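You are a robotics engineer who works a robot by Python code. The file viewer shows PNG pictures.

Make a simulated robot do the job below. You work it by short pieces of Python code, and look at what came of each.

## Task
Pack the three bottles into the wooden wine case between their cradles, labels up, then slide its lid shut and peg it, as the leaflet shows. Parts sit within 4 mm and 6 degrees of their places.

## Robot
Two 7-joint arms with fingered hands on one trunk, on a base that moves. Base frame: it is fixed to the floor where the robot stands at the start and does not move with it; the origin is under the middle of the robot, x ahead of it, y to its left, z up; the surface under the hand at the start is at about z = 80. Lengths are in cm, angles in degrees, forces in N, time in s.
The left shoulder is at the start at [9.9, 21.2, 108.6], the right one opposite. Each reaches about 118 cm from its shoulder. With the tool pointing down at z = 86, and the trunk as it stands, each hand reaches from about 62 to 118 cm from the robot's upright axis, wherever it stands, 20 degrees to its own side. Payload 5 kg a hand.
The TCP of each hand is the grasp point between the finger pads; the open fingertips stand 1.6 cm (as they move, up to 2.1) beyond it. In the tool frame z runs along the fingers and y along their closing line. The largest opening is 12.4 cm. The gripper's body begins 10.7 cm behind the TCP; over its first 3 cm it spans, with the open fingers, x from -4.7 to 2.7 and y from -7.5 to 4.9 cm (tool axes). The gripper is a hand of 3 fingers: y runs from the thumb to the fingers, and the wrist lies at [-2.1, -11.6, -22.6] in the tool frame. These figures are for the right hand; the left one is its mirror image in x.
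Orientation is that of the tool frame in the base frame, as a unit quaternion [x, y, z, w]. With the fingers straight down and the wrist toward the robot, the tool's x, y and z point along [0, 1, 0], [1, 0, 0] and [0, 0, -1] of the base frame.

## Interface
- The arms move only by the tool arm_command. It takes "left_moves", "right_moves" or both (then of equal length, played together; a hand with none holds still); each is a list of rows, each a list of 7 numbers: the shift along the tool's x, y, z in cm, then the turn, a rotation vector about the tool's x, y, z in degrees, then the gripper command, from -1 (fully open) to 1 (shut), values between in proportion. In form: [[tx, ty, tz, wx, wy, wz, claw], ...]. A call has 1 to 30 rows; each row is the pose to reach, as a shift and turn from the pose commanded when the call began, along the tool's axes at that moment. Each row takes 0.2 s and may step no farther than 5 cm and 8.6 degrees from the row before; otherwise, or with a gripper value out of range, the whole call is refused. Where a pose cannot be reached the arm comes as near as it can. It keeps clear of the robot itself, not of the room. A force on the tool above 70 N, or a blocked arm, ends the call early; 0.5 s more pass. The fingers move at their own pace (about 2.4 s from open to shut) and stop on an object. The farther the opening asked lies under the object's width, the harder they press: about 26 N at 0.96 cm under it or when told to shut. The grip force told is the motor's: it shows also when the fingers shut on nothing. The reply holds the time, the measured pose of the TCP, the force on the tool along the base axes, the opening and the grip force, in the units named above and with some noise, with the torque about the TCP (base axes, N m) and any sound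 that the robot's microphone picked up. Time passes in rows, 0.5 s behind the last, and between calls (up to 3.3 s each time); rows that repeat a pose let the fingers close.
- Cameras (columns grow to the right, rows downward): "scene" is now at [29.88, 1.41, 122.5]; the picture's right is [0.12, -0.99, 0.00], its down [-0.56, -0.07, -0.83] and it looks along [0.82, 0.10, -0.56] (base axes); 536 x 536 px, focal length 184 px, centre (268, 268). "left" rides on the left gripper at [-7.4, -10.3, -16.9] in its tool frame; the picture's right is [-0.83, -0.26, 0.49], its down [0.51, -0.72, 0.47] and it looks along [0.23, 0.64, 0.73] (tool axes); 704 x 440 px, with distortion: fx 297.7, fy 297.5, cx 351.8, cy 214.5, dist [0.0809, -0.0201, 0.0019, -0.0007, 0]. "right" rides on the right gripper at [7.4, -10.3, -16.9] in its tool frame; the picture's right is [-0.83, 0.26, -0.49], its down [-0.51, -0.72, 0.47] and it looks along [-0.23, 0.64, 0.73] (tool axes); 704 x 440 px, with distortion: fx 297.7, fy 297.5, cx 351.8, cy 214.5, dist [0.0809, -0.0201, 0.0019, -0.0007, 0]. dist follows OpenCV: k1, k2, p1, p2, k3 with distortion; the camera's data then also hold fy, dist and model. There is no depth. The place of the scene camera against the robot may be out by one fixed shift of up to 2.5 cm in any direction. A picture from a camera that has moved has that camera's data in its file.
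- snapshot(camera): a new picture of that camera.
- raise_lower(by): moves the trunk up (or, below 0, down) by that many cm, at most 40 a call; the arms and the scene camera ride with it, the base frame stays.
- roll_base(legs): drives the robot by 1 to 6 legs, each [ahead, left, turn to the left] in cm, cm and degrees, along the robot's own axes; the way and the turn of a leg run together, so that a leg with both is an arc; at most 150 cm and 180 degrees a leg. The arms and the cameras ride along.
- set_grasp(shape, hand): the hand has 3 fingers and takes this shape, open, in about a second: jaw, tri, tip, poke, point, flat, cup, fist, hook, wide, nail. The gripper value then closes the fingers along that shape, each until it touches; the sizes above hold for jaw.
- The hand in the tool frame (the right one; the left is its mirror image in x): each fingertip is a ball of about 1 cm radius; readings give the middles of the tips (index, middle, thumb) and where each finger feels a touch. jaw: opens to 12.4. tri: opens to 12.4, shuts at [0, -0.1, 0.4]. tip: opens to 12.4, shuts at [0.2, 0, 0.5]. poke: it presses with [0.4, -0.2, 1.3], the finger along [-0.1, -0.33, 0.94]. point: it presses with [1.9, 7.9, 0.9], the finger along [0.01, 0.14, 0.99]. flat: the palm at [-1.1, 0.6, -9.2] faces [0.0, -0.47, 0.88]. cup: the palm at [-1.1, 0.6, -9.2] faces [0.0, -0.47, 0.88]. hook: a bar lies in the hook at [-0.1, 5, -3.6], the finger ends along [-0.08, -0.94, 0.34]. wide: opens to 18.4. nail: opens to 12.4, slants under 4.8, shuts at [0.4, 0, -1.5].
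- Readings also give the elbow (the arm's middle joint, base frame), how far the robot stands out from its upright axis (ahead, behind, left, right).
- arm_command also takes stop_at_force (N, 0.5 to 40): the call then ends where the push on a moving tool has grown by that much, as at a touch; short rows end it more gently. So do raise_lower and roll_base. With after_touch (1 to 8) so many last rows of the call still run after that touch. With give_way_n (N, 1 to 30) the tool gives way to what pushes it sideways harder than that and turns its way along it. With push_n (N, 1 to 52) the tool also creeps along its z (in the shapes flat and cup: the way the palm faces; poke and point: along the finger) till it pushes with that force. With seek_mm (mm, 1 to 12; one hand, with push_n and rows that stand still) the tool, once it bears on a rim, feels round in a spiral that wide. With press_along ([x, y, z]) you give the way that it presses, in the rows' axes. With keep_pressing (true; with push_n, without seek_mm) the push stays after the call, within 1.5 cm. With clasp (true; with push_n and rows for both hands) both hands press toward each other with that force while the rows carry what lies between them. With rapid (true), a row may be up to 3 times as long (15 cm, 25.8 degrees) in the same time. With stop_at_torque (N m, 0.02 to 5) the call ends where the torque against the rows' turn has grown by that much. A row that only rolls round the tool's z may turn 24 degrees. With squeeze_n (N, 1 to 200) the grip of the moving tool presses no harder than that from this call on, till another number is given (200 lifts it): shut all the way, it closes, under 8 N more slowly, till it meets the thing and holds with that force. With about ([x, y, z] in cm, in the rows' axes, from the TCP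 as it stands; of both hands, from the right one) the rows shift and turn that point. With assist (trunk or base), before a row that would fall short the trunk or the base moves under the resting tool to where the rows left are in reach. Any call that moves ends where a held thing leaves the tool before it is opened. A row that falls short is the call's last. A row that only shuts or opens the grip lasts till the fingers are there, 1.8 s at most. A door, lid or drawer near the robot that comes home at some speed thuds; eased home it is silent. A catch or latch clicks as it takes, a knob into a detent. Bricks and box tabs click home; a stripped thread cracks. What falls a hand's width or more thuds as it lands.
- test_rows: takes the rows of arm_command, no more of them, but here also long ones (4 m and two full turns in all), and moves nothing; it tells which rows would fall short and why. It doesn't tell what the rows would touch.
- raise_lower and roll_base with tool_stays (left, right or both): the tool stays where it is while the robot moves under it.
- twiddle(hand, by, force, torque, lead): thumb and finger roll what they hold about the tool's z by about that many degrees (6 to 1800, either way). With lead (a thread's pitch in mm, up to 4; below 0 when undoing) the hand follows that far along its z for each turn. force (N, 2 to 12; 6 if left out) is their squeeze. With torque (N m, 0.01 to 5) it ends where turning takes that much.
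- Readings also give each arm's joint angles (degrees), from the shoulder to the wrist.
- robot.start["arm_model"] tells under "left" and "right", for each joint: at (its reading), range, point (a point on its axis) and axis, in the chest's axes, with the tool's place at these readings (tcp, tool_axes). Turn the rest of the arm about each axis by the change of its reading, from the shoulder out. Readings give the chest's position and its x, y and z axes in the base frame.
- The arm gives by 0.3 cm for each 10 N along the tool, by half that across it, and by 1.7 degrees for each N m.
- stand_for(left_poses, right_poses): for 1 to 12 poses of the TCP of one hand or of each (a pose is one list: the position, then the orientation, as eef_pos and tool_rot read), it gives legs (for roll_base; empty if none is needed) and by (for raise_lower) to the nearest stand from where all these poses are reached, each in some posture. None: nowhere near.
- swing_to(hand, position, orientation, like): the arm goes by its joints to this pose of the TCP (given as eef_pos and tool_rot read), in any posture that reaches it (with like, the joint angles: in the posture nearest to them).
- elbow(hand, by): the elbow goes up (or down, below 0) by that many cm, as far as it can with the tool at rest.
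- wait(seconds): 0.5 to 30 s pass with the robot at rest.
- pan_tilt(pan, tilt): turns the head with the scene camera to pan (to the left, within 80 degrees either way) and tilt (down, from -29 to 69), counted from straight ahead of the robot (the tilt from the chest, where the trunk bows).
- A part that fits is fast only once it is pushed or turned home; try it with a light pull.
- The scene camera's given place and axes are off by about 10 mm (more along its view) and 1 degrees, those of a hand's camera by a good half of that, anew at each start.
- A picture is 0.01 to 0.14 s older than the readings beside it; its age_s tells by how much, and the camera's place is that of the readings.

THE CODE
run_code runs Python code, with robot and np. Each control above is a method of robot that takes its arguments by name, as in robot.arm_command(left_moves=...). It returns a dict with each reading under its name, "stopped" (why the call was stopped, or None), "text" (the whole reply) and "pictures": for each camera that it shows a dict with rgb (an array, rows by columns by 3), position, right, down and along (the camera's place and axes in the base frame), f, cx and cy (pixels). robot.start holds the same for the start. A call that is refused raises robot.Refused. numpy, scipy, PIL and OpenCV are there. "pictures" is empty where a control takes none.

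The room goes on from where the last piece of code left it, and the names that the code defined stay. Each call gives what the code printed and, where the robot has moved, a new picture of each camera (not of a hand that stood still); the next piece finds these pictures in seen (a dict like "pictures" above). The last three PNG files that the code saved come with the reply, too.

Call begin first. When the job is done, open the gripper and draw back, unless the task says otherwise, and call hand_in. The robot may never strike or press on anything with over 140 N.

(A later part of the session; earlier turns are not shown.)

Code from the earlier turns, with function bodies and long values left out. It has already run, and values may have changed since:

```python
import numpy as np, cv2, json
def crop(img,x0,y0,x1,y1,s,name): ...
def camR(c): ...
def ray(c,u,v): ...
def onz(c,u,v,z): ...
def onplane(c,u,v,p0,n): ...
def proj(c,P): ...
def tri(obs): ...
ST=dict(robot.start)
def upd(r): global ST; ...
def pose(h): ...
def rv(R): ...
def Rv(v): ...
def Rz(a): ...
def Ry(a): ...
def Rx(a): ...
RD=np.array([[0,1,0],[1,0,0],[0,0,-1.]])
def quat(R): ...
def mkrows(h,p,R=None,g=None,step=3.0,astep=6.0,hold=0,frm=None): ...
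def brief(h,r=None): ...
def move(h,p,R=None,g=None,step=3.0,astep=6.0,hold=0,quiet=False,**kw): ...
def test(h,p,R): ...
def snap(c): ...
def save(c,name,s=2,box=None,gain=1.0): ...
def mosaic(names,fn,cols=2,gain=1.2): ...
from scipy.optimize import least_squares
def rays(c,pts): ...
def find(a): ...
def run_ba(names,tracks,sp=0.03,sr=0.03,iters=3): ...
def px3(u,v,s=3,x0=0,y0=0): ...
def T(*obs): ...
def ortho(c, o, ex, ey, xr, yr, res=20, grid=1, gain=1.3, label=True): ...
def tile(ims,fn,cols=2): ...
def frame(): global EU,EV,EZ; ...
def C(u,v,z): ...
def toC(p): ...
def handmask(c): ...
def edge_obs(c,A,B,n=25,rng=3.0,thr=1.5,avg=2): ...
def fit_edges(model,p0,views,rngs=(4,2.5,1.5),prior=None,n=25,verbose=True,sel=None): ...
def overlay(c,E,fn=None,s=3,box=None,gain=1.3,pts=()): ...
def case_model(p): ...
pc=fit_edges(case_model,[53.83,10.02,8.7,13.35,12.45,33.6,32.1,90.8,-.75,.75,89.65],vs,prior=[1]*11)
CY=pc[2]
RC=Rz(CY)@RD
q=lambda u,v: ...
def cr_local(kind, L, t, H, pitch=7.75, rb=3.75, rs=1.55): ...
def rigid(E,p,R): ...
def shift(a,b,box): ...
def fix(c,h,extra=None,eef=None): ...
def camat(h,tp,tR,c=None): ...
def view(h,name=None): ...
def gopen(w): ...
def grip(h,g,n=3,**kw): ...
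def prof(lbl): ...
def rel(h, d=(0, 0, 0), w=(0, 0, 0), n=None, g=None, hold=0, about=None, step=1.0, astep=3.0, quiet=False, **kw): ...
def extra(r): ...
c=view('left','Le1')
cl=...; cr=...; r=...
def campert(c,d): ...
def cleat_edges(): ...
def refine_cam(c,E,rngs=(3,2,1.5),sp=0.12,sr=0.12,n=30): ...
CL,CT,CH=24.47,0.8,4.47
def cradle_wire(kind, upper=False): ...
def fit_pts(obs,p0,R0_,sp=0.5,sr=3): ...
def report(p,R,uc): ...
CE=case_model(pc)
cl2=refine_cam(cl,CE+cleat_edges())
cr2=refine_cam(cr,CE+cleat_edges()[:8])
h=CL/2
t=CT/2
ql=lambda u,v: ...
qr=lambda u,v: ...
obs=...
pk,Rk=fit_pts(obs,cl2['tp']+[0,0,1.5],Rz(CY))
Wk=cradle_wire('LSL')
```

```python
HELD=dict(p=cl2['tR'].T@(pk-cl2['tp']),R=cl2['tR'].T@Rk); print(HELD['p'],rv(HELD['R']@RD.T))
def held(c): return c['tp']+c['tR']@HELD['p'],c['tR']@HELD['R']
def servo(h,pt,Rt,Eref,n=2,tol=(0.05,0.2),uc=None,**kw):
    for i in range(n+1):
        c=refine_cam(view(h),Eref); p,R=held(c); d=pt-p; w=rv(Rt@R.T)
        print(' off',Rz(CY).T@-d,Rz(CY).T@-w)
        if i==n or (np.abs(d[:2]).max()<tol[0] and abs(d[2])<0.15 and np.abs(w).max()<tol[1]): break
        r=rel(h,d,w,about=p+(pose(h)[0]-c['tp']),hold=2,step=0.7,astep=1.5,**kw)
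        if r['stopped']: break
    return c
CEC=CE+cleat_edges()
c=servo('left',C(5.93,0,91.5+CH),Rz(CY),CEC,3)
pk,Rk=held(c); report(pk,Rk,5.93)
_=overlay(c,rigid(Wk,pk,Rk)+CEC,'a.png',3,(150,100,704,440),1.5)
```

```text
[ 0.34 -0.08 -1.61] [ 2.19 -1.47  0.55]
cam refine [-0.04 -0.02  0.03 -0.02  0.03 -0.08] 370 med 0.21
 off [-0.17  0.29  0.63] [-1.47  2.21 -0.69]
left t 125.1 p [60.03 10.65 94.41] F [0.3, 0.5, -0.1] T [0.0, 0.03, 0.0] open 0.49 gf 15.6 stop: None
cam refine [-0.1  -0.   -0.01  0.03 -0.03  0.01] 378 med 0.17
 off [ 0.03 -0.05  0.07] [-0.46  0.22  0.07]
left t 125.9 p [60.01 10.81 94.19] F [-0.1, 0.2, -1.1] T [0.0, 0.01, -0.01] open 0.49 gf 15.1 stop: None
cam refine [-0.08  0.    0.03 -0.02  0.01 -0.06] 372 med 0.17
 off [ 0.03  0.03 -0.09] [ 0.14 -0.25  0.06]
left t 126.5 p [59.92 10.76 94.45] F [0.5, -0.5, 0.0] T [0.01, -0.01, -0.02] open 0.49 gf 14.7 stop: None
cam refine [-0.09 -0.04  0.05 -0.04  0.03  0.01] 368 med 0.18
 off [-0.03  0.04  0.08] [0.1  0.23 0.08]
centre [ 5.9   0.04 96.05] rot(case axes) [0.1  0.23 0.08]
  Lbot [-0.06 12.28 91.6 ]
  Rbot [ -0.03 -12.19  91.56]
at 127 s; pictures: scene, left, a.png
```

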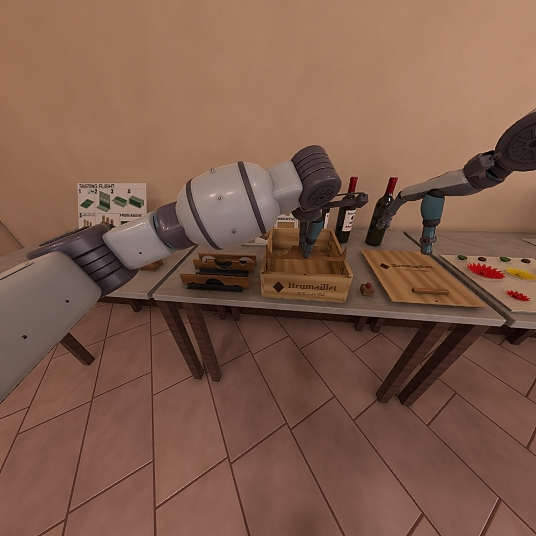

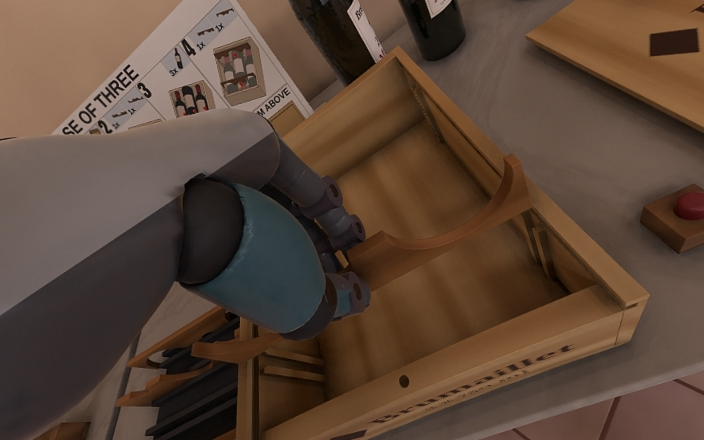

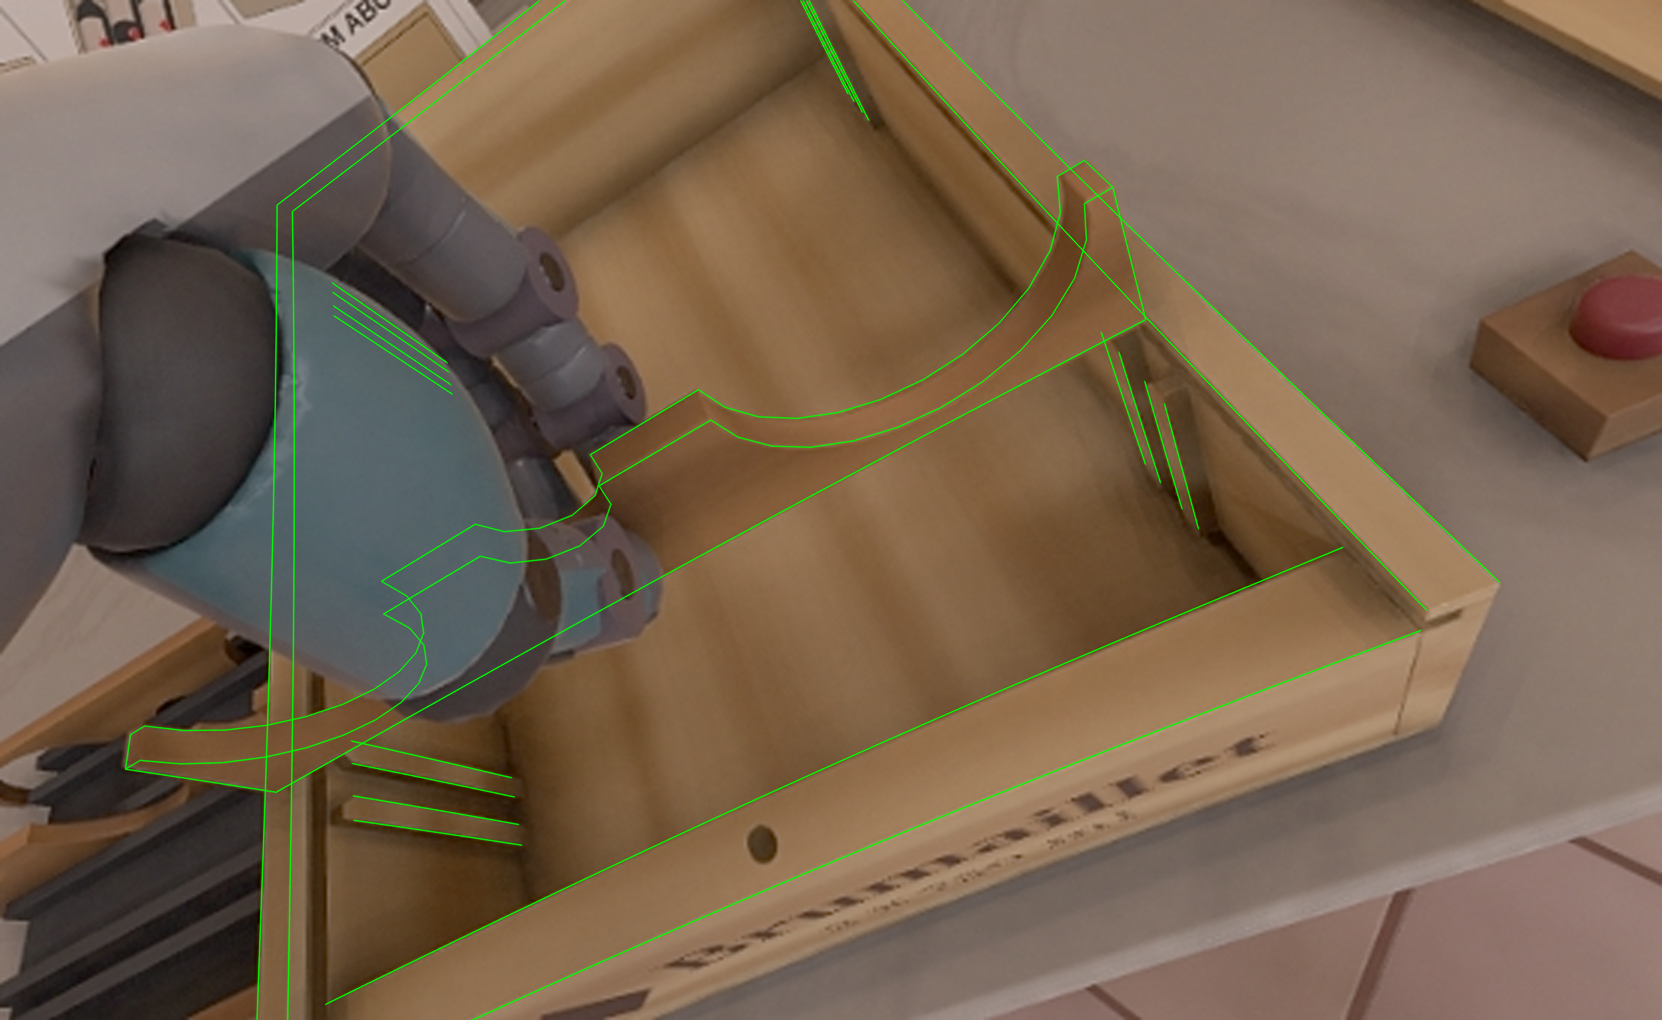

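```python
def meanF(h): 
    return ST.get(h+'_mean force')
for dz in (1.2,1.5):
    r=rel('left',[0,0,-dz],step=0.2,hold=3,stop_at_force=2); print(meanF('left'))
    c=refine_cam(view('left'),CEC); pk,Rk=held(c); report(pk,Rk,5.93)
    if r['stopped']: break
_=overlay(c,rigid(Wk,pk,Rk),'a.png',3,(150,100,704,440),1.5)
```

```text
left t 128.5 p [59.98 10.64 93.31] F [0.9, -0.6, -0.9] T [-0.04, 0.0, 0.0] open 0.4 gf 14.9 stop: None
[0.08, -0.39, -0.19]
cam refine [-0.15 -0.01 -0.03  0.02  0.02 -0.  ] 390 med 0.2
centre [ 5.93 -0.03 94.84] rot(case axes) [0.05 0.25 0.11]
  Lbot [-0.05 12.21 90.38]
  Rbot [  0.   -12.26  90.36]
left t 130.3 p [59.88 10.89 92.53] F [0.1, -0.3, -0.4] T [0.0, 0.02, 0.01] open 0.41 gf 15.0 stop: stopped in row 6 (left hand): the force on the tool changed by as much as was asked; the commanded pose now lies on the row's line, as far along as the tool got
[0.08, -0.39, -0.19]
cam refine [-0.13  0.07 -0.21 -0.02 -0.1  -0.13] 258 med 0.29
centre [ 5.98  0.23 93.92] rot(case axes) [-0.01  0.1   0.06]
  Lbot [ 0.02 12.47 89.45]
  Rbot [  0.05 -12.    89.45]
at 130 s; pictures: scene, left, a.png
```

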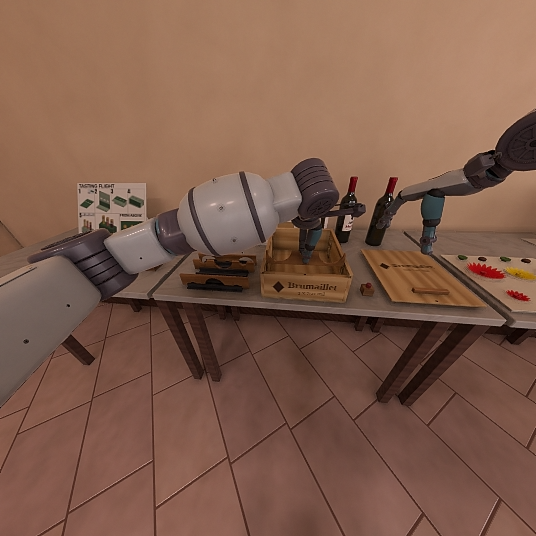

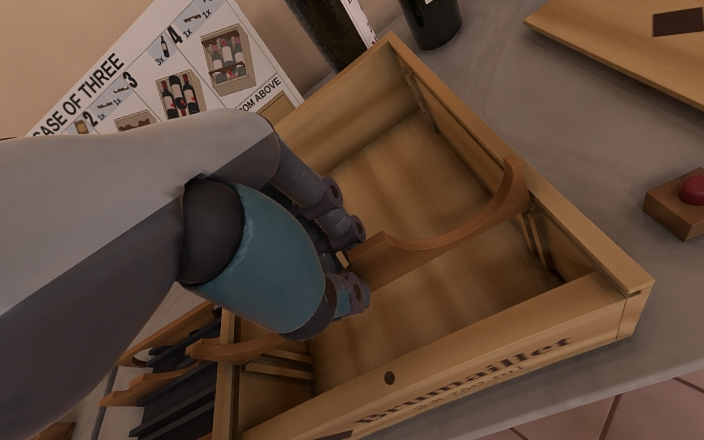

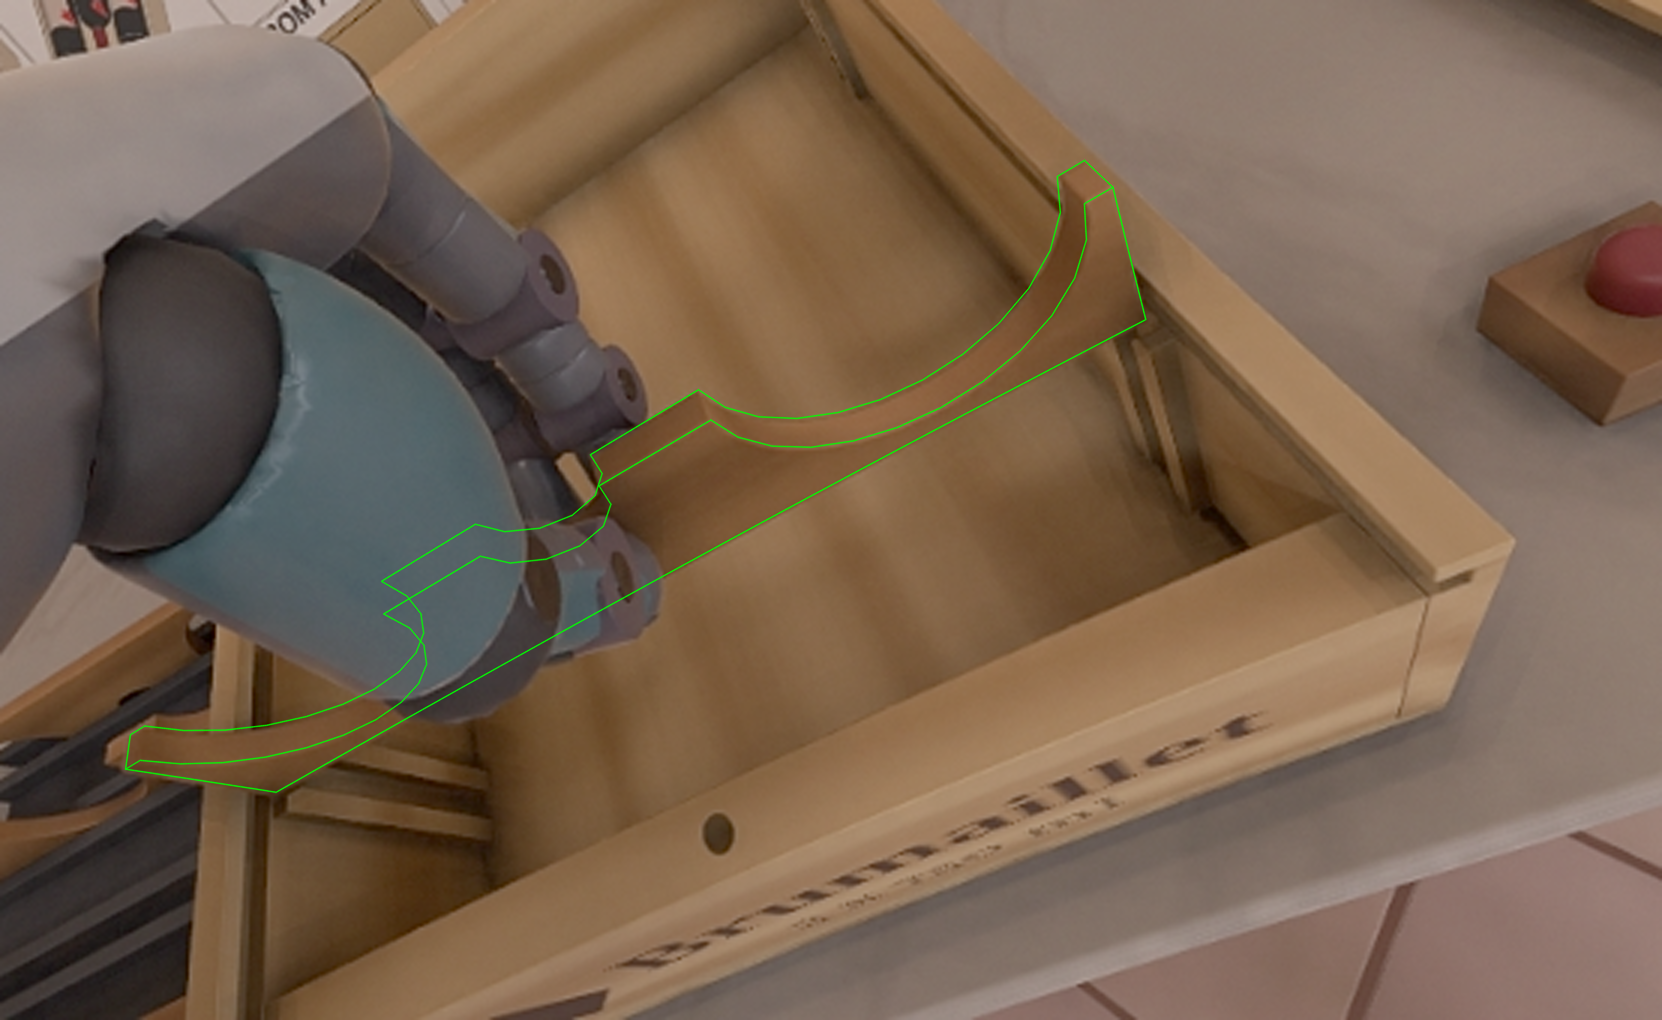

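```python
r=rel('left',[0,0,0.4],step=0.2,hold=4)
c=refine_cam(view('left'),CEC); pk,Rk=held(c); report(pk,Rk,5.93)
def refit_held(c,Wk,sp=0.3,sr=2,rngs=(3,2,1.5),mask=None):
    p0,R0_=held(c); d=np.zeros(6)
    c=dict(c)
    if mask is not None: c['mask']=mask
    for rng in rngs:
        obs=[]
        for (a,b),(A,B) in zip(Wk,rigid(Wk,p0+d[:3],Rv(d[3:])@R0_)):
            n=int(np.clip(np.linalg.norm(b-a)*2,2,14)); o=edge_obs(c,A,B,n,rng,thr=2,avg=1)
            for t_,uv,nr,g in o: obs.append((a+(b-a)*t_,uv,nr))
        Pl,uv,nr=[np.array([o[i] for o in obs]) for i in range(3)]
        def f(q):
            e=np.sum((proj(c,p0+q[:3]+Pl@(Rv(q[3:])@R0_).T)-uv)*nr,1); e=np.sign(e)*0.5*np.sqrt(np.log1p((e/0.5)**2))
            return np.r_[e/0.7,q[:3]/sp,q[3:]/sr]
        res=least_squares(f,d); d=res.x
    print('held refit',d,len(Pl),np.median(np.abs(res.fun[:-6]*0.7)).round(2))
    p,R=p0+d[:3],Rv(d[3:])@R0_
    return dict(p=c['tR'].T@(p-c['tp']),R=c['tR'].T@R)
mLs=np.full((440,704),255,np.uint8); cv2.fillPoly(mLs,[np.array([[0,130],[230,100],[280,120],[345,175],[370,215],[368,240],[352,255],[355,270],[374,290],[368,312],[335,328],[295,345],[275,338],[175,295],[40,440],[0,440]])],0)
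H2=refit_held(c,Wk,mask=mLs); print(H2['p'],rv(H2['R']@RD.T),HELD['p'],rv(HELD['R']@RD.T))
HELD=H2; pk,Rk=held(c); report(pk,Rk,5.93)
_=overlay(c,rigid(Wk,pk,Rk)+CEC,'a.png',3,(150,100,704,440),1.5)
```

```text
left t 131.7 p [59.91 10.77 92.96] F [0.1, -0.5, 1.4] T [-0.02, -0.01, 0.0] open 0.4 gf 15.2 stop: None
cam refine [-0.06 -0.04 -0.01 -0.    0.01 -0.03] 379 med 0.18
centre [ 5.94  0.03 94.48] rot(case axes) [0.07 0.22 0.08]
  Lbot [-0.03 12.27 90.02]
  Rbot [  0.01 -12.2   89.99]
held refit [-0.07  0.02  0.07 -0.03  0.71  0.12] 106 0.24
[ 0.37 -0.14 -1.68] [ 2.9  -1.38  0.45] [ 0.34 -0.08 -1.61] [ 2.19 -1.47  0.55]
centre [ 5.87  0.05 94.55] rot(case axes) [0.15 0.93 0.2 ]
  Lbot [-0.18 12.3  90.11]
  Rbot [ -0.09 -12.17  90.05]
at 132 s; pictures: scene, left, a.png
```

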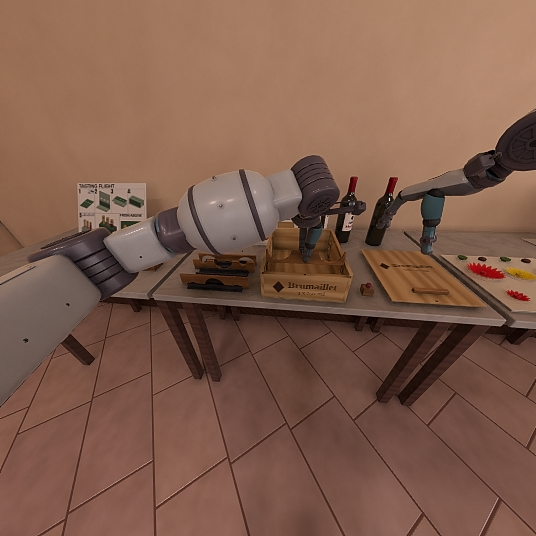

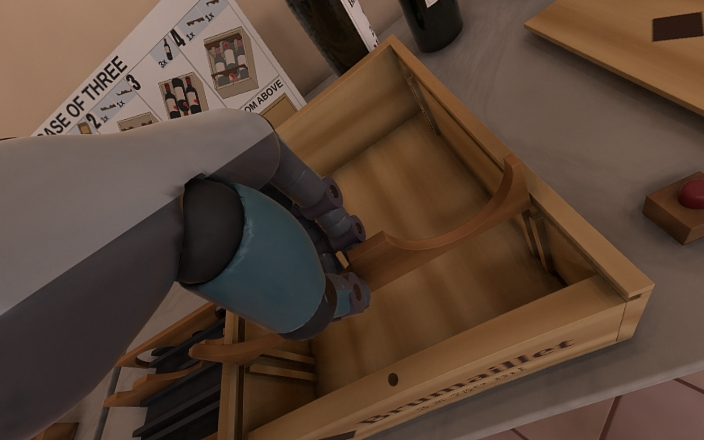

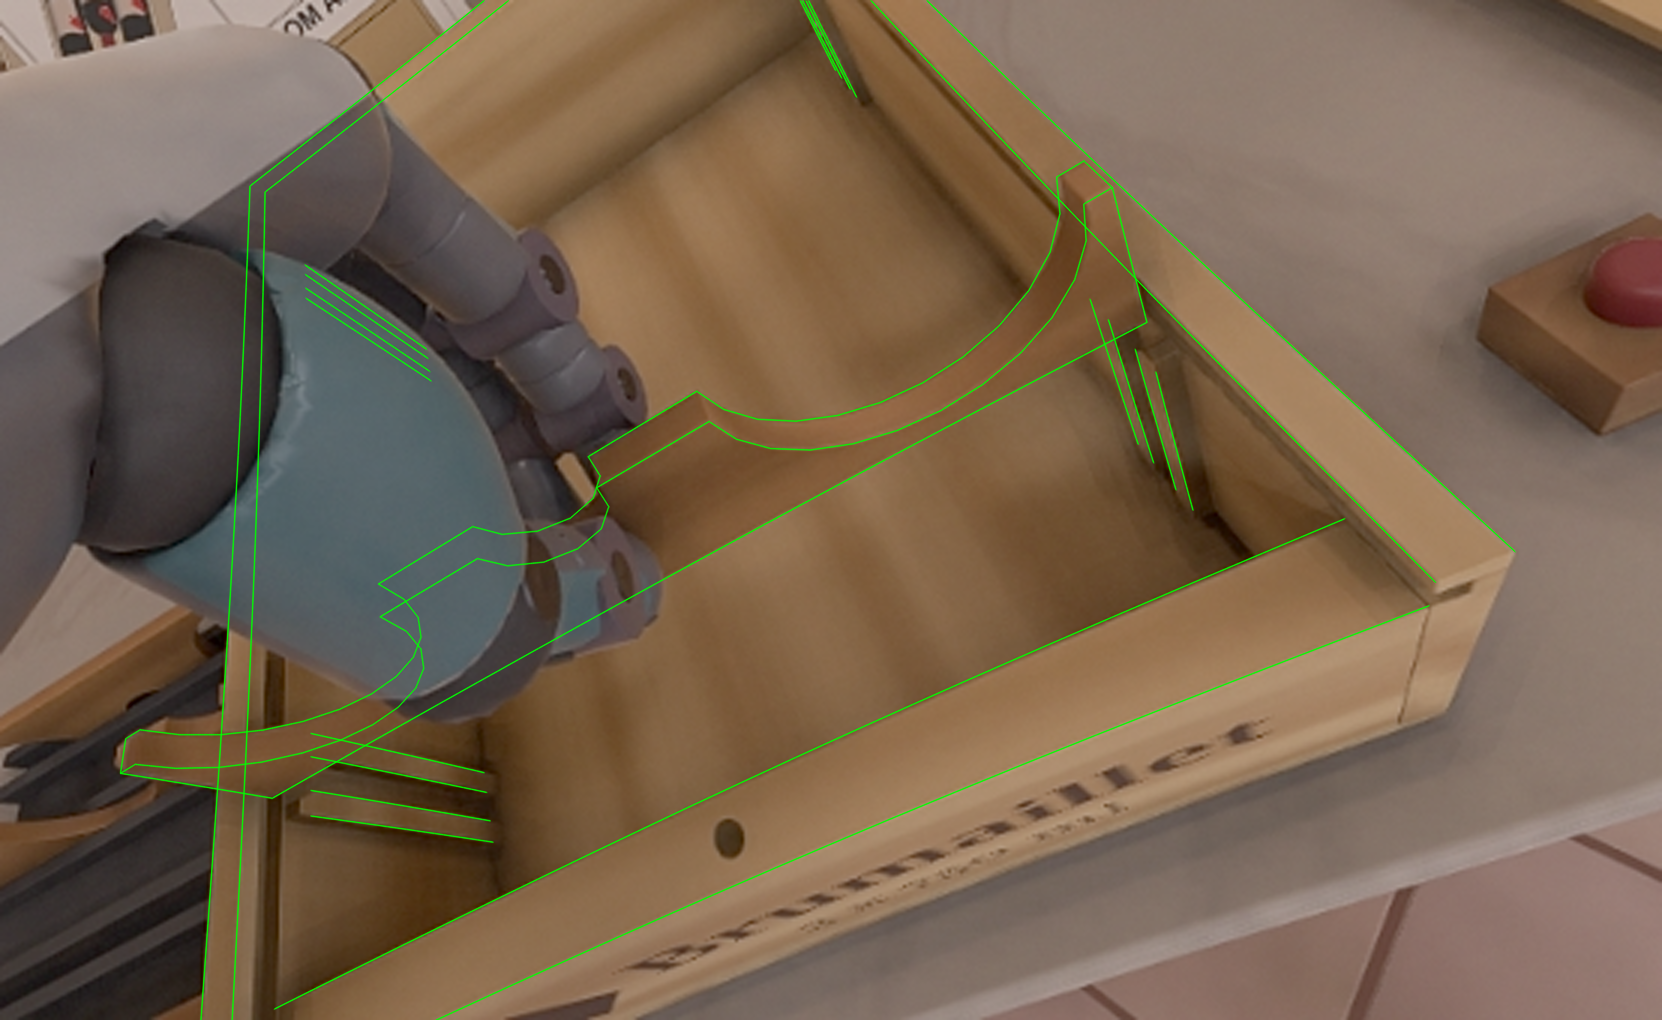

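```python
r=rel('left',-0.12*EV+0.08*EU,hold=2)
r=rel('left',[0,0,-1.2],step=0.2,hold=3,stop_at_force=2.5); print(meanF('left'))
if r['stopped']: upd(robot.wait(seconds=0.5))
c=refine_cam(view('left'),CEC); HELD=refit_held(c,Wk,mask=mLs,rngs=(5,3,2,1.5)); pk,Rk=held(c); report(pk,Rk,5.93)
_=overlay(c,rigid(Wk,pk,Rk),'a.png',3,(150,100,704,440),1.5)
```

```text
left t 132.4 p [59.94 10.76 92.84] F [0.0, 0.2, -2.2] T [-0.01, 0.0, -0.01] open 0.4 gf 14.7 stop: None
left t 134.4 p [60.04 10.72 91.79] F [-0.4, 0.7, -0.8] T [0.0, 0.0, -0.03] open 0.4 gf 15.8 stop: None
[0.15, 0.65, -0.18]
cam refine [-0.08 -0.07 -0.01 -0.02  0.06 -0.08] 403 med 0.18
held refit [-0.03  0.   -0.06 -0.36 -1.19 -0.1 ] 104 0.2
centre [ 5.87 -0.08 93.32] rot(case axes) [-0.41 -0.18  0.05]
  Lbot [-0.06 12.13 88.76]
  Rbot [ -0.04 -12.34  88.93]
at 134 s; pictures: scene, left, a.png
```

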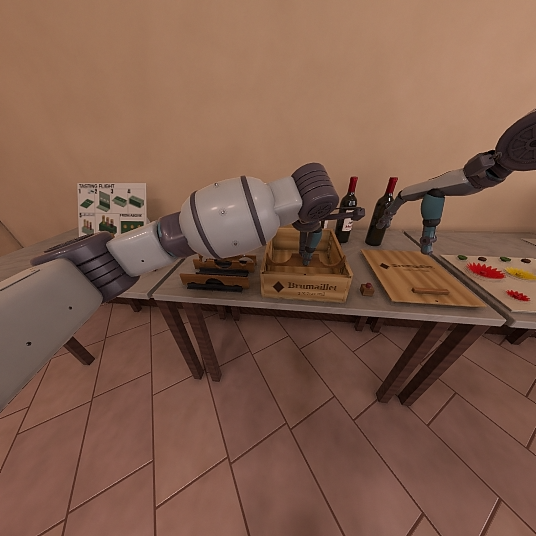

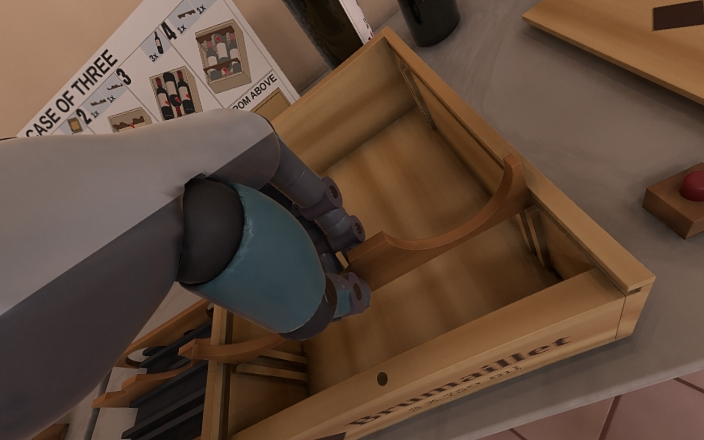

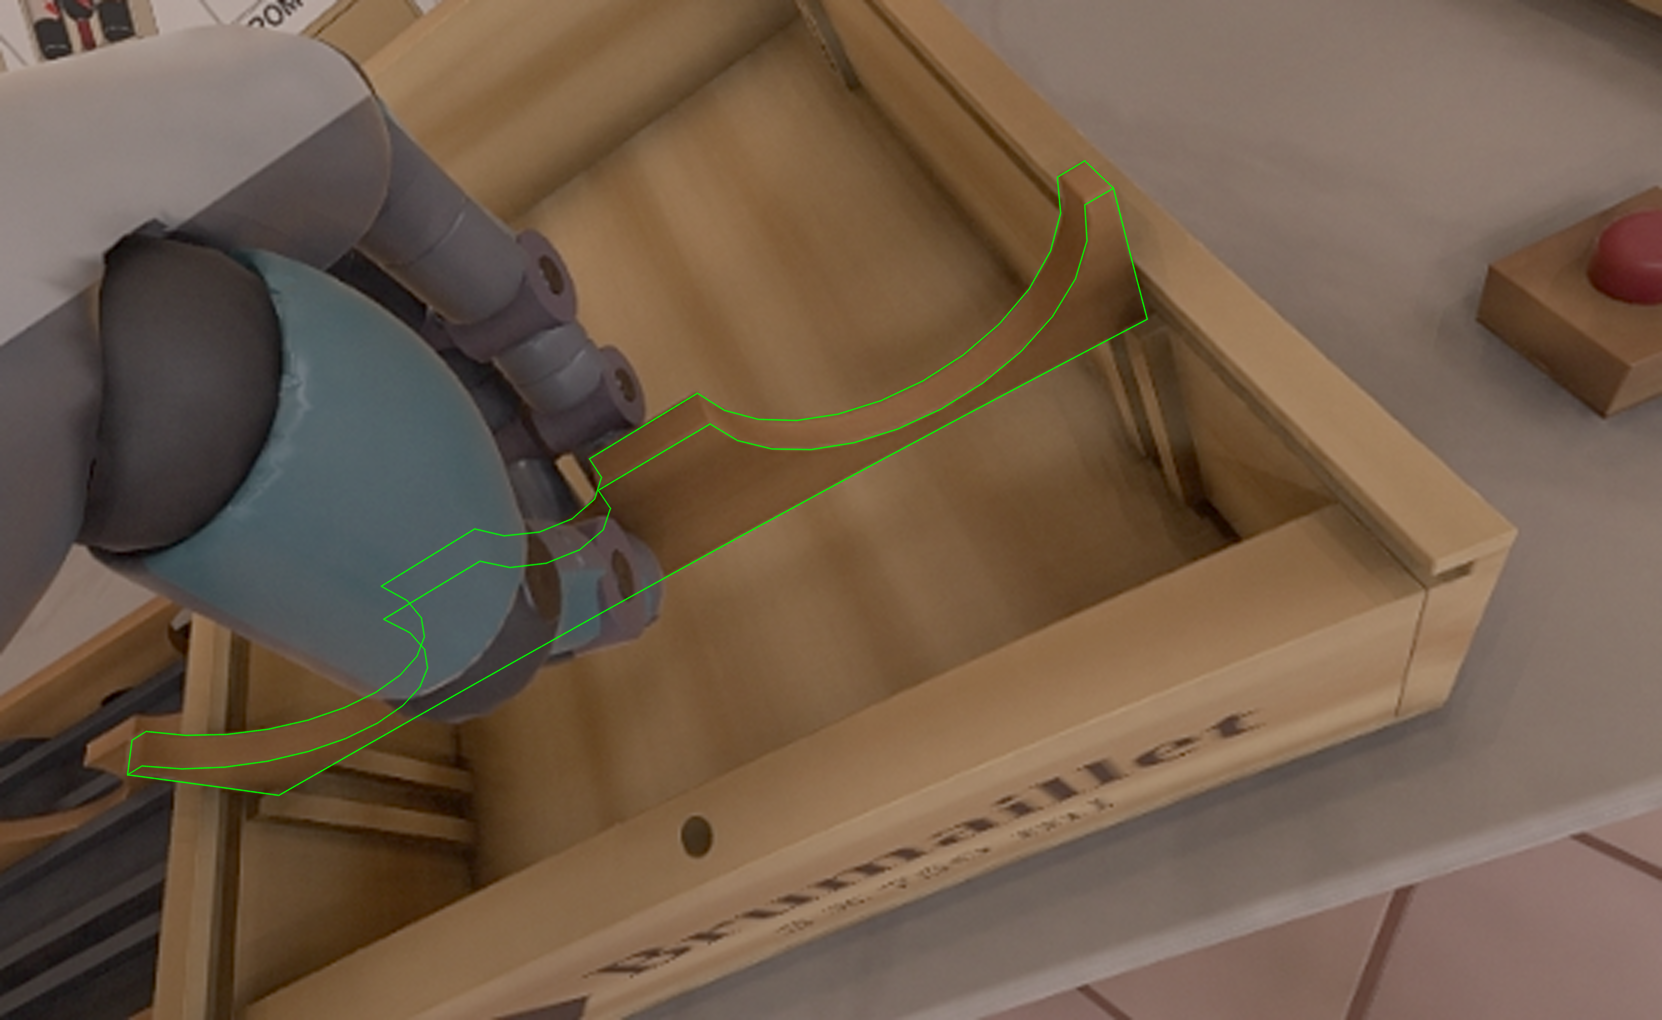

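```python
r=rel('left',0.04*EV+np.array([0,0,-3.4]),step=0.4,hold=3,stop_at_force=4); print(meanF('left'))
if not r['stopped']:
    r=rel('left',[0,0,-3.2],step=0.4,hold=3,stop_at_force=4); print(meanF('left'))
if r['stopped']: upd(robot.wait(seconds=0.5))
extra(r)
c=refine_cam(view('left'),CEC); pk,Rk=held(c); report(pk,Rk,5.93)
_=overlay(c,rigid(Wk,pk,Rk),'a.png',3,(150,100,704,440),1.5); save(view('right'),'b.png',3,(0,0,400,330),1.5)
```

```text
left t 137.0 p [59.93 10.61 88.06] F [0.2, -0.3, -0.3] T [0.01, 0.03, -0.02] open 0.39 gf 14.9 stop: None
[-0.05, 0.06, -0.54]
left t 139.4 p [59.96 10.61 85.03] F [-0.9, 0.3, -1.2] T [-0.03, -0.03, -0.03] open 0.24 gf 15.0 stop: None
[-0.07, -0.19, -0.22]
  | left_mean force: [-0.07, -0.19, -0.22]
  | left_fingertips: [[-1.28, 1.0, 0.49], [1.19, 1.06, 0.47], [-0.04, -1.3, 0.44]]
  | left_touch: [[-1.21, 0.19, 0.57], [1.17, 0.32, 0.31], [-0.14, -0.54, 0.49]]
  | right_mean force: [-0.04, -0.13, 0.27]
  | right_fingertips: [[0.88, 7.12, 0.45], [-1.61, 7.19, 0.5], [-0.07, -7.2, 0.2]]
cam refine [-0.04  0.03  0.02  0.02  0.01 -0.08] 365 med 0.2
centre [ 5.91 -0.03 86.74] rot(case axes) [-0.36 -0.18 -0.05]
  Lbot [ 0.   12.18 82.19]
  Rbot [ -0.02 -12.29  82.34]
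at 139 s; pictures: scene, left, a.png, b.png
```

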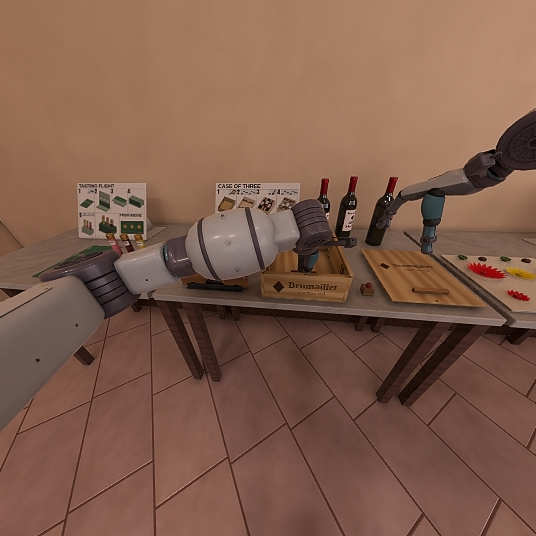

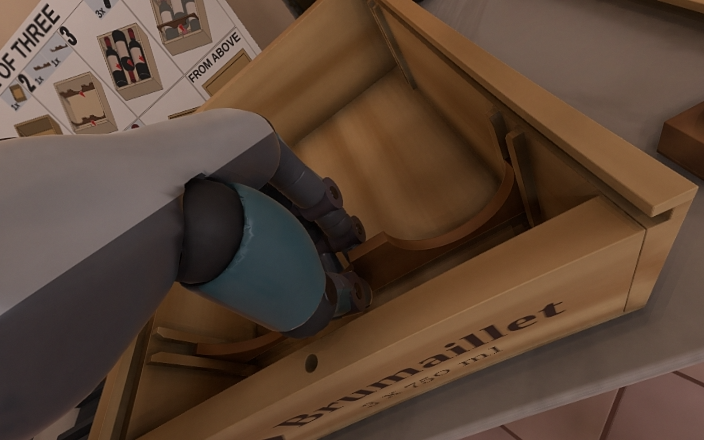

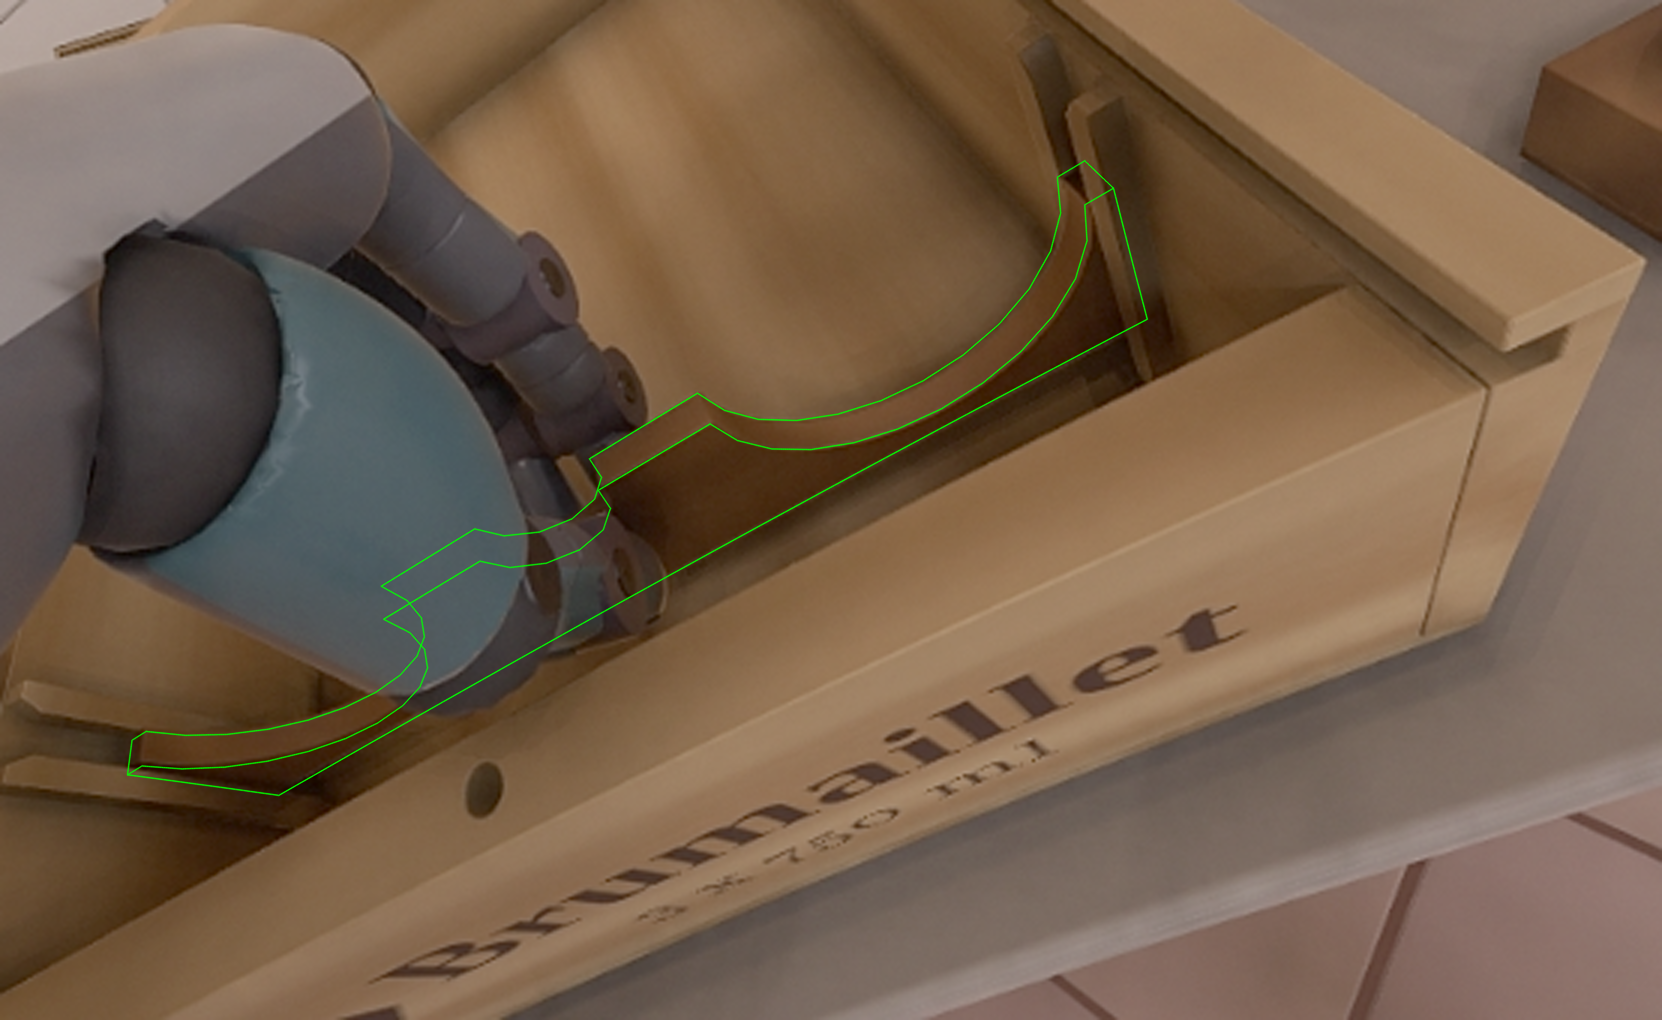

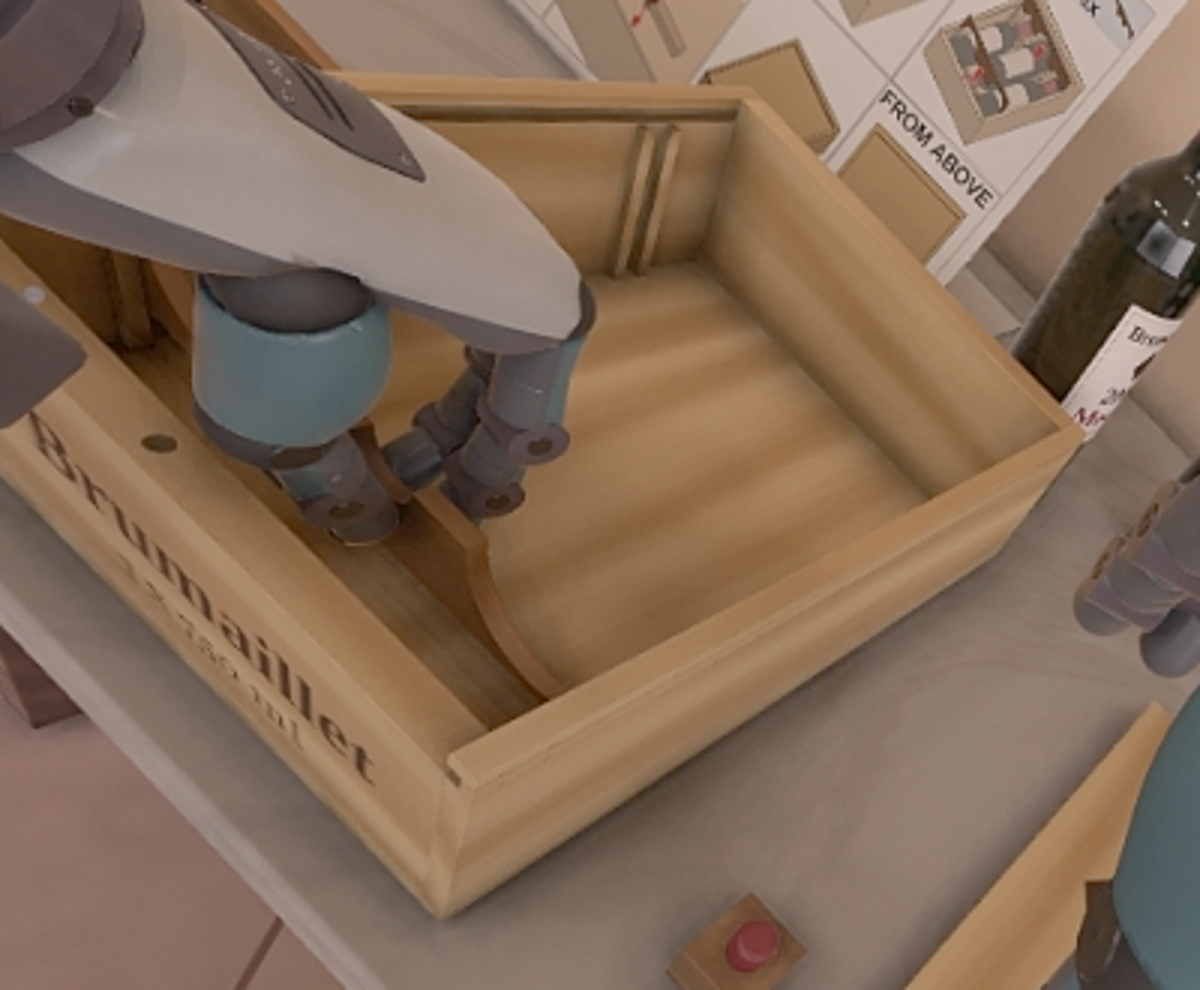

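```python
r=grip('left',1,2,squeeze_n=6)
p,R=pose('left')
r=rel('left',[0,0,0],6*EV,about=p+R@np.array([0,0,0.45]),astep=1.5,hold=2,stop_at_force=4); print(meanF('left'))
r=rel('left',[0,0,-1.8],step=0.2,hold=3,stop_at_force=3); print(meanF('left')); extra(r)
upd(robot.wait(seconds=0.5)); brief('left')
c=view('left'); _=overlay(c,rigid(Wk,C(5.93,0,80.8+CH),Rz(CY)),'a.png',3,(150,100,704,440),1.5); save(view('right'),'b.png',3,(0,0,400,330),1.5)
```

```text
left t 141.9 p [59.98 10.66 85.02] F [1.0, 0.6, 0.2] T [-0.01, -0.03, -0.01] open 0.41 gf 6.0 stop: None
[0.05, 0.12, -0.65]
left t 144.5 p [59.98 10.63 83.42] F [0.9, 0.1, 0.9] T [0.04, 0.0, -0.02] open 0.35 gf 6.1 stop: stopped in row 11 (left hand): the force on the tool changed by as much as was asked; the commanded pose now lies on the row's line, as far along as the tool got
[-0.03, -0.85, 2.7]
  | left_mean force: [-0.03, -0.85, 2.7]
  | left_fingertips: [[-1.23, 0.98, 0.52], [1.35, 1.07, 0.48], [-0.01, -1.46, 0.42]]
  | left_touch: [[-1.17, 0.2, 0.49], [1.28, 0.27, 0.46], [-0.03, -0.65, 0.24]]
  | right_mean force: [0.18, -0.15, -0.02]
  | right_fingertips: [[0.88, 7.12, 0.45], [-1.61, 7.19, 0.5], [-0.07, -7.2, 0.2]]
  | stopped in row 11 (left hand): the force on the tool changed by as much as was asked; the commanded pose now lies on the row's line, as far along as the tool got
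left t 145.0 p [59.98 10.63 83.42] F [-0.5, 0.7, 0.9] T [0.02, 0.0, -0.02] open 0.35 gf 6.2 stop: None
at 145 s; pictures: scene, left, a.png, b.png
```

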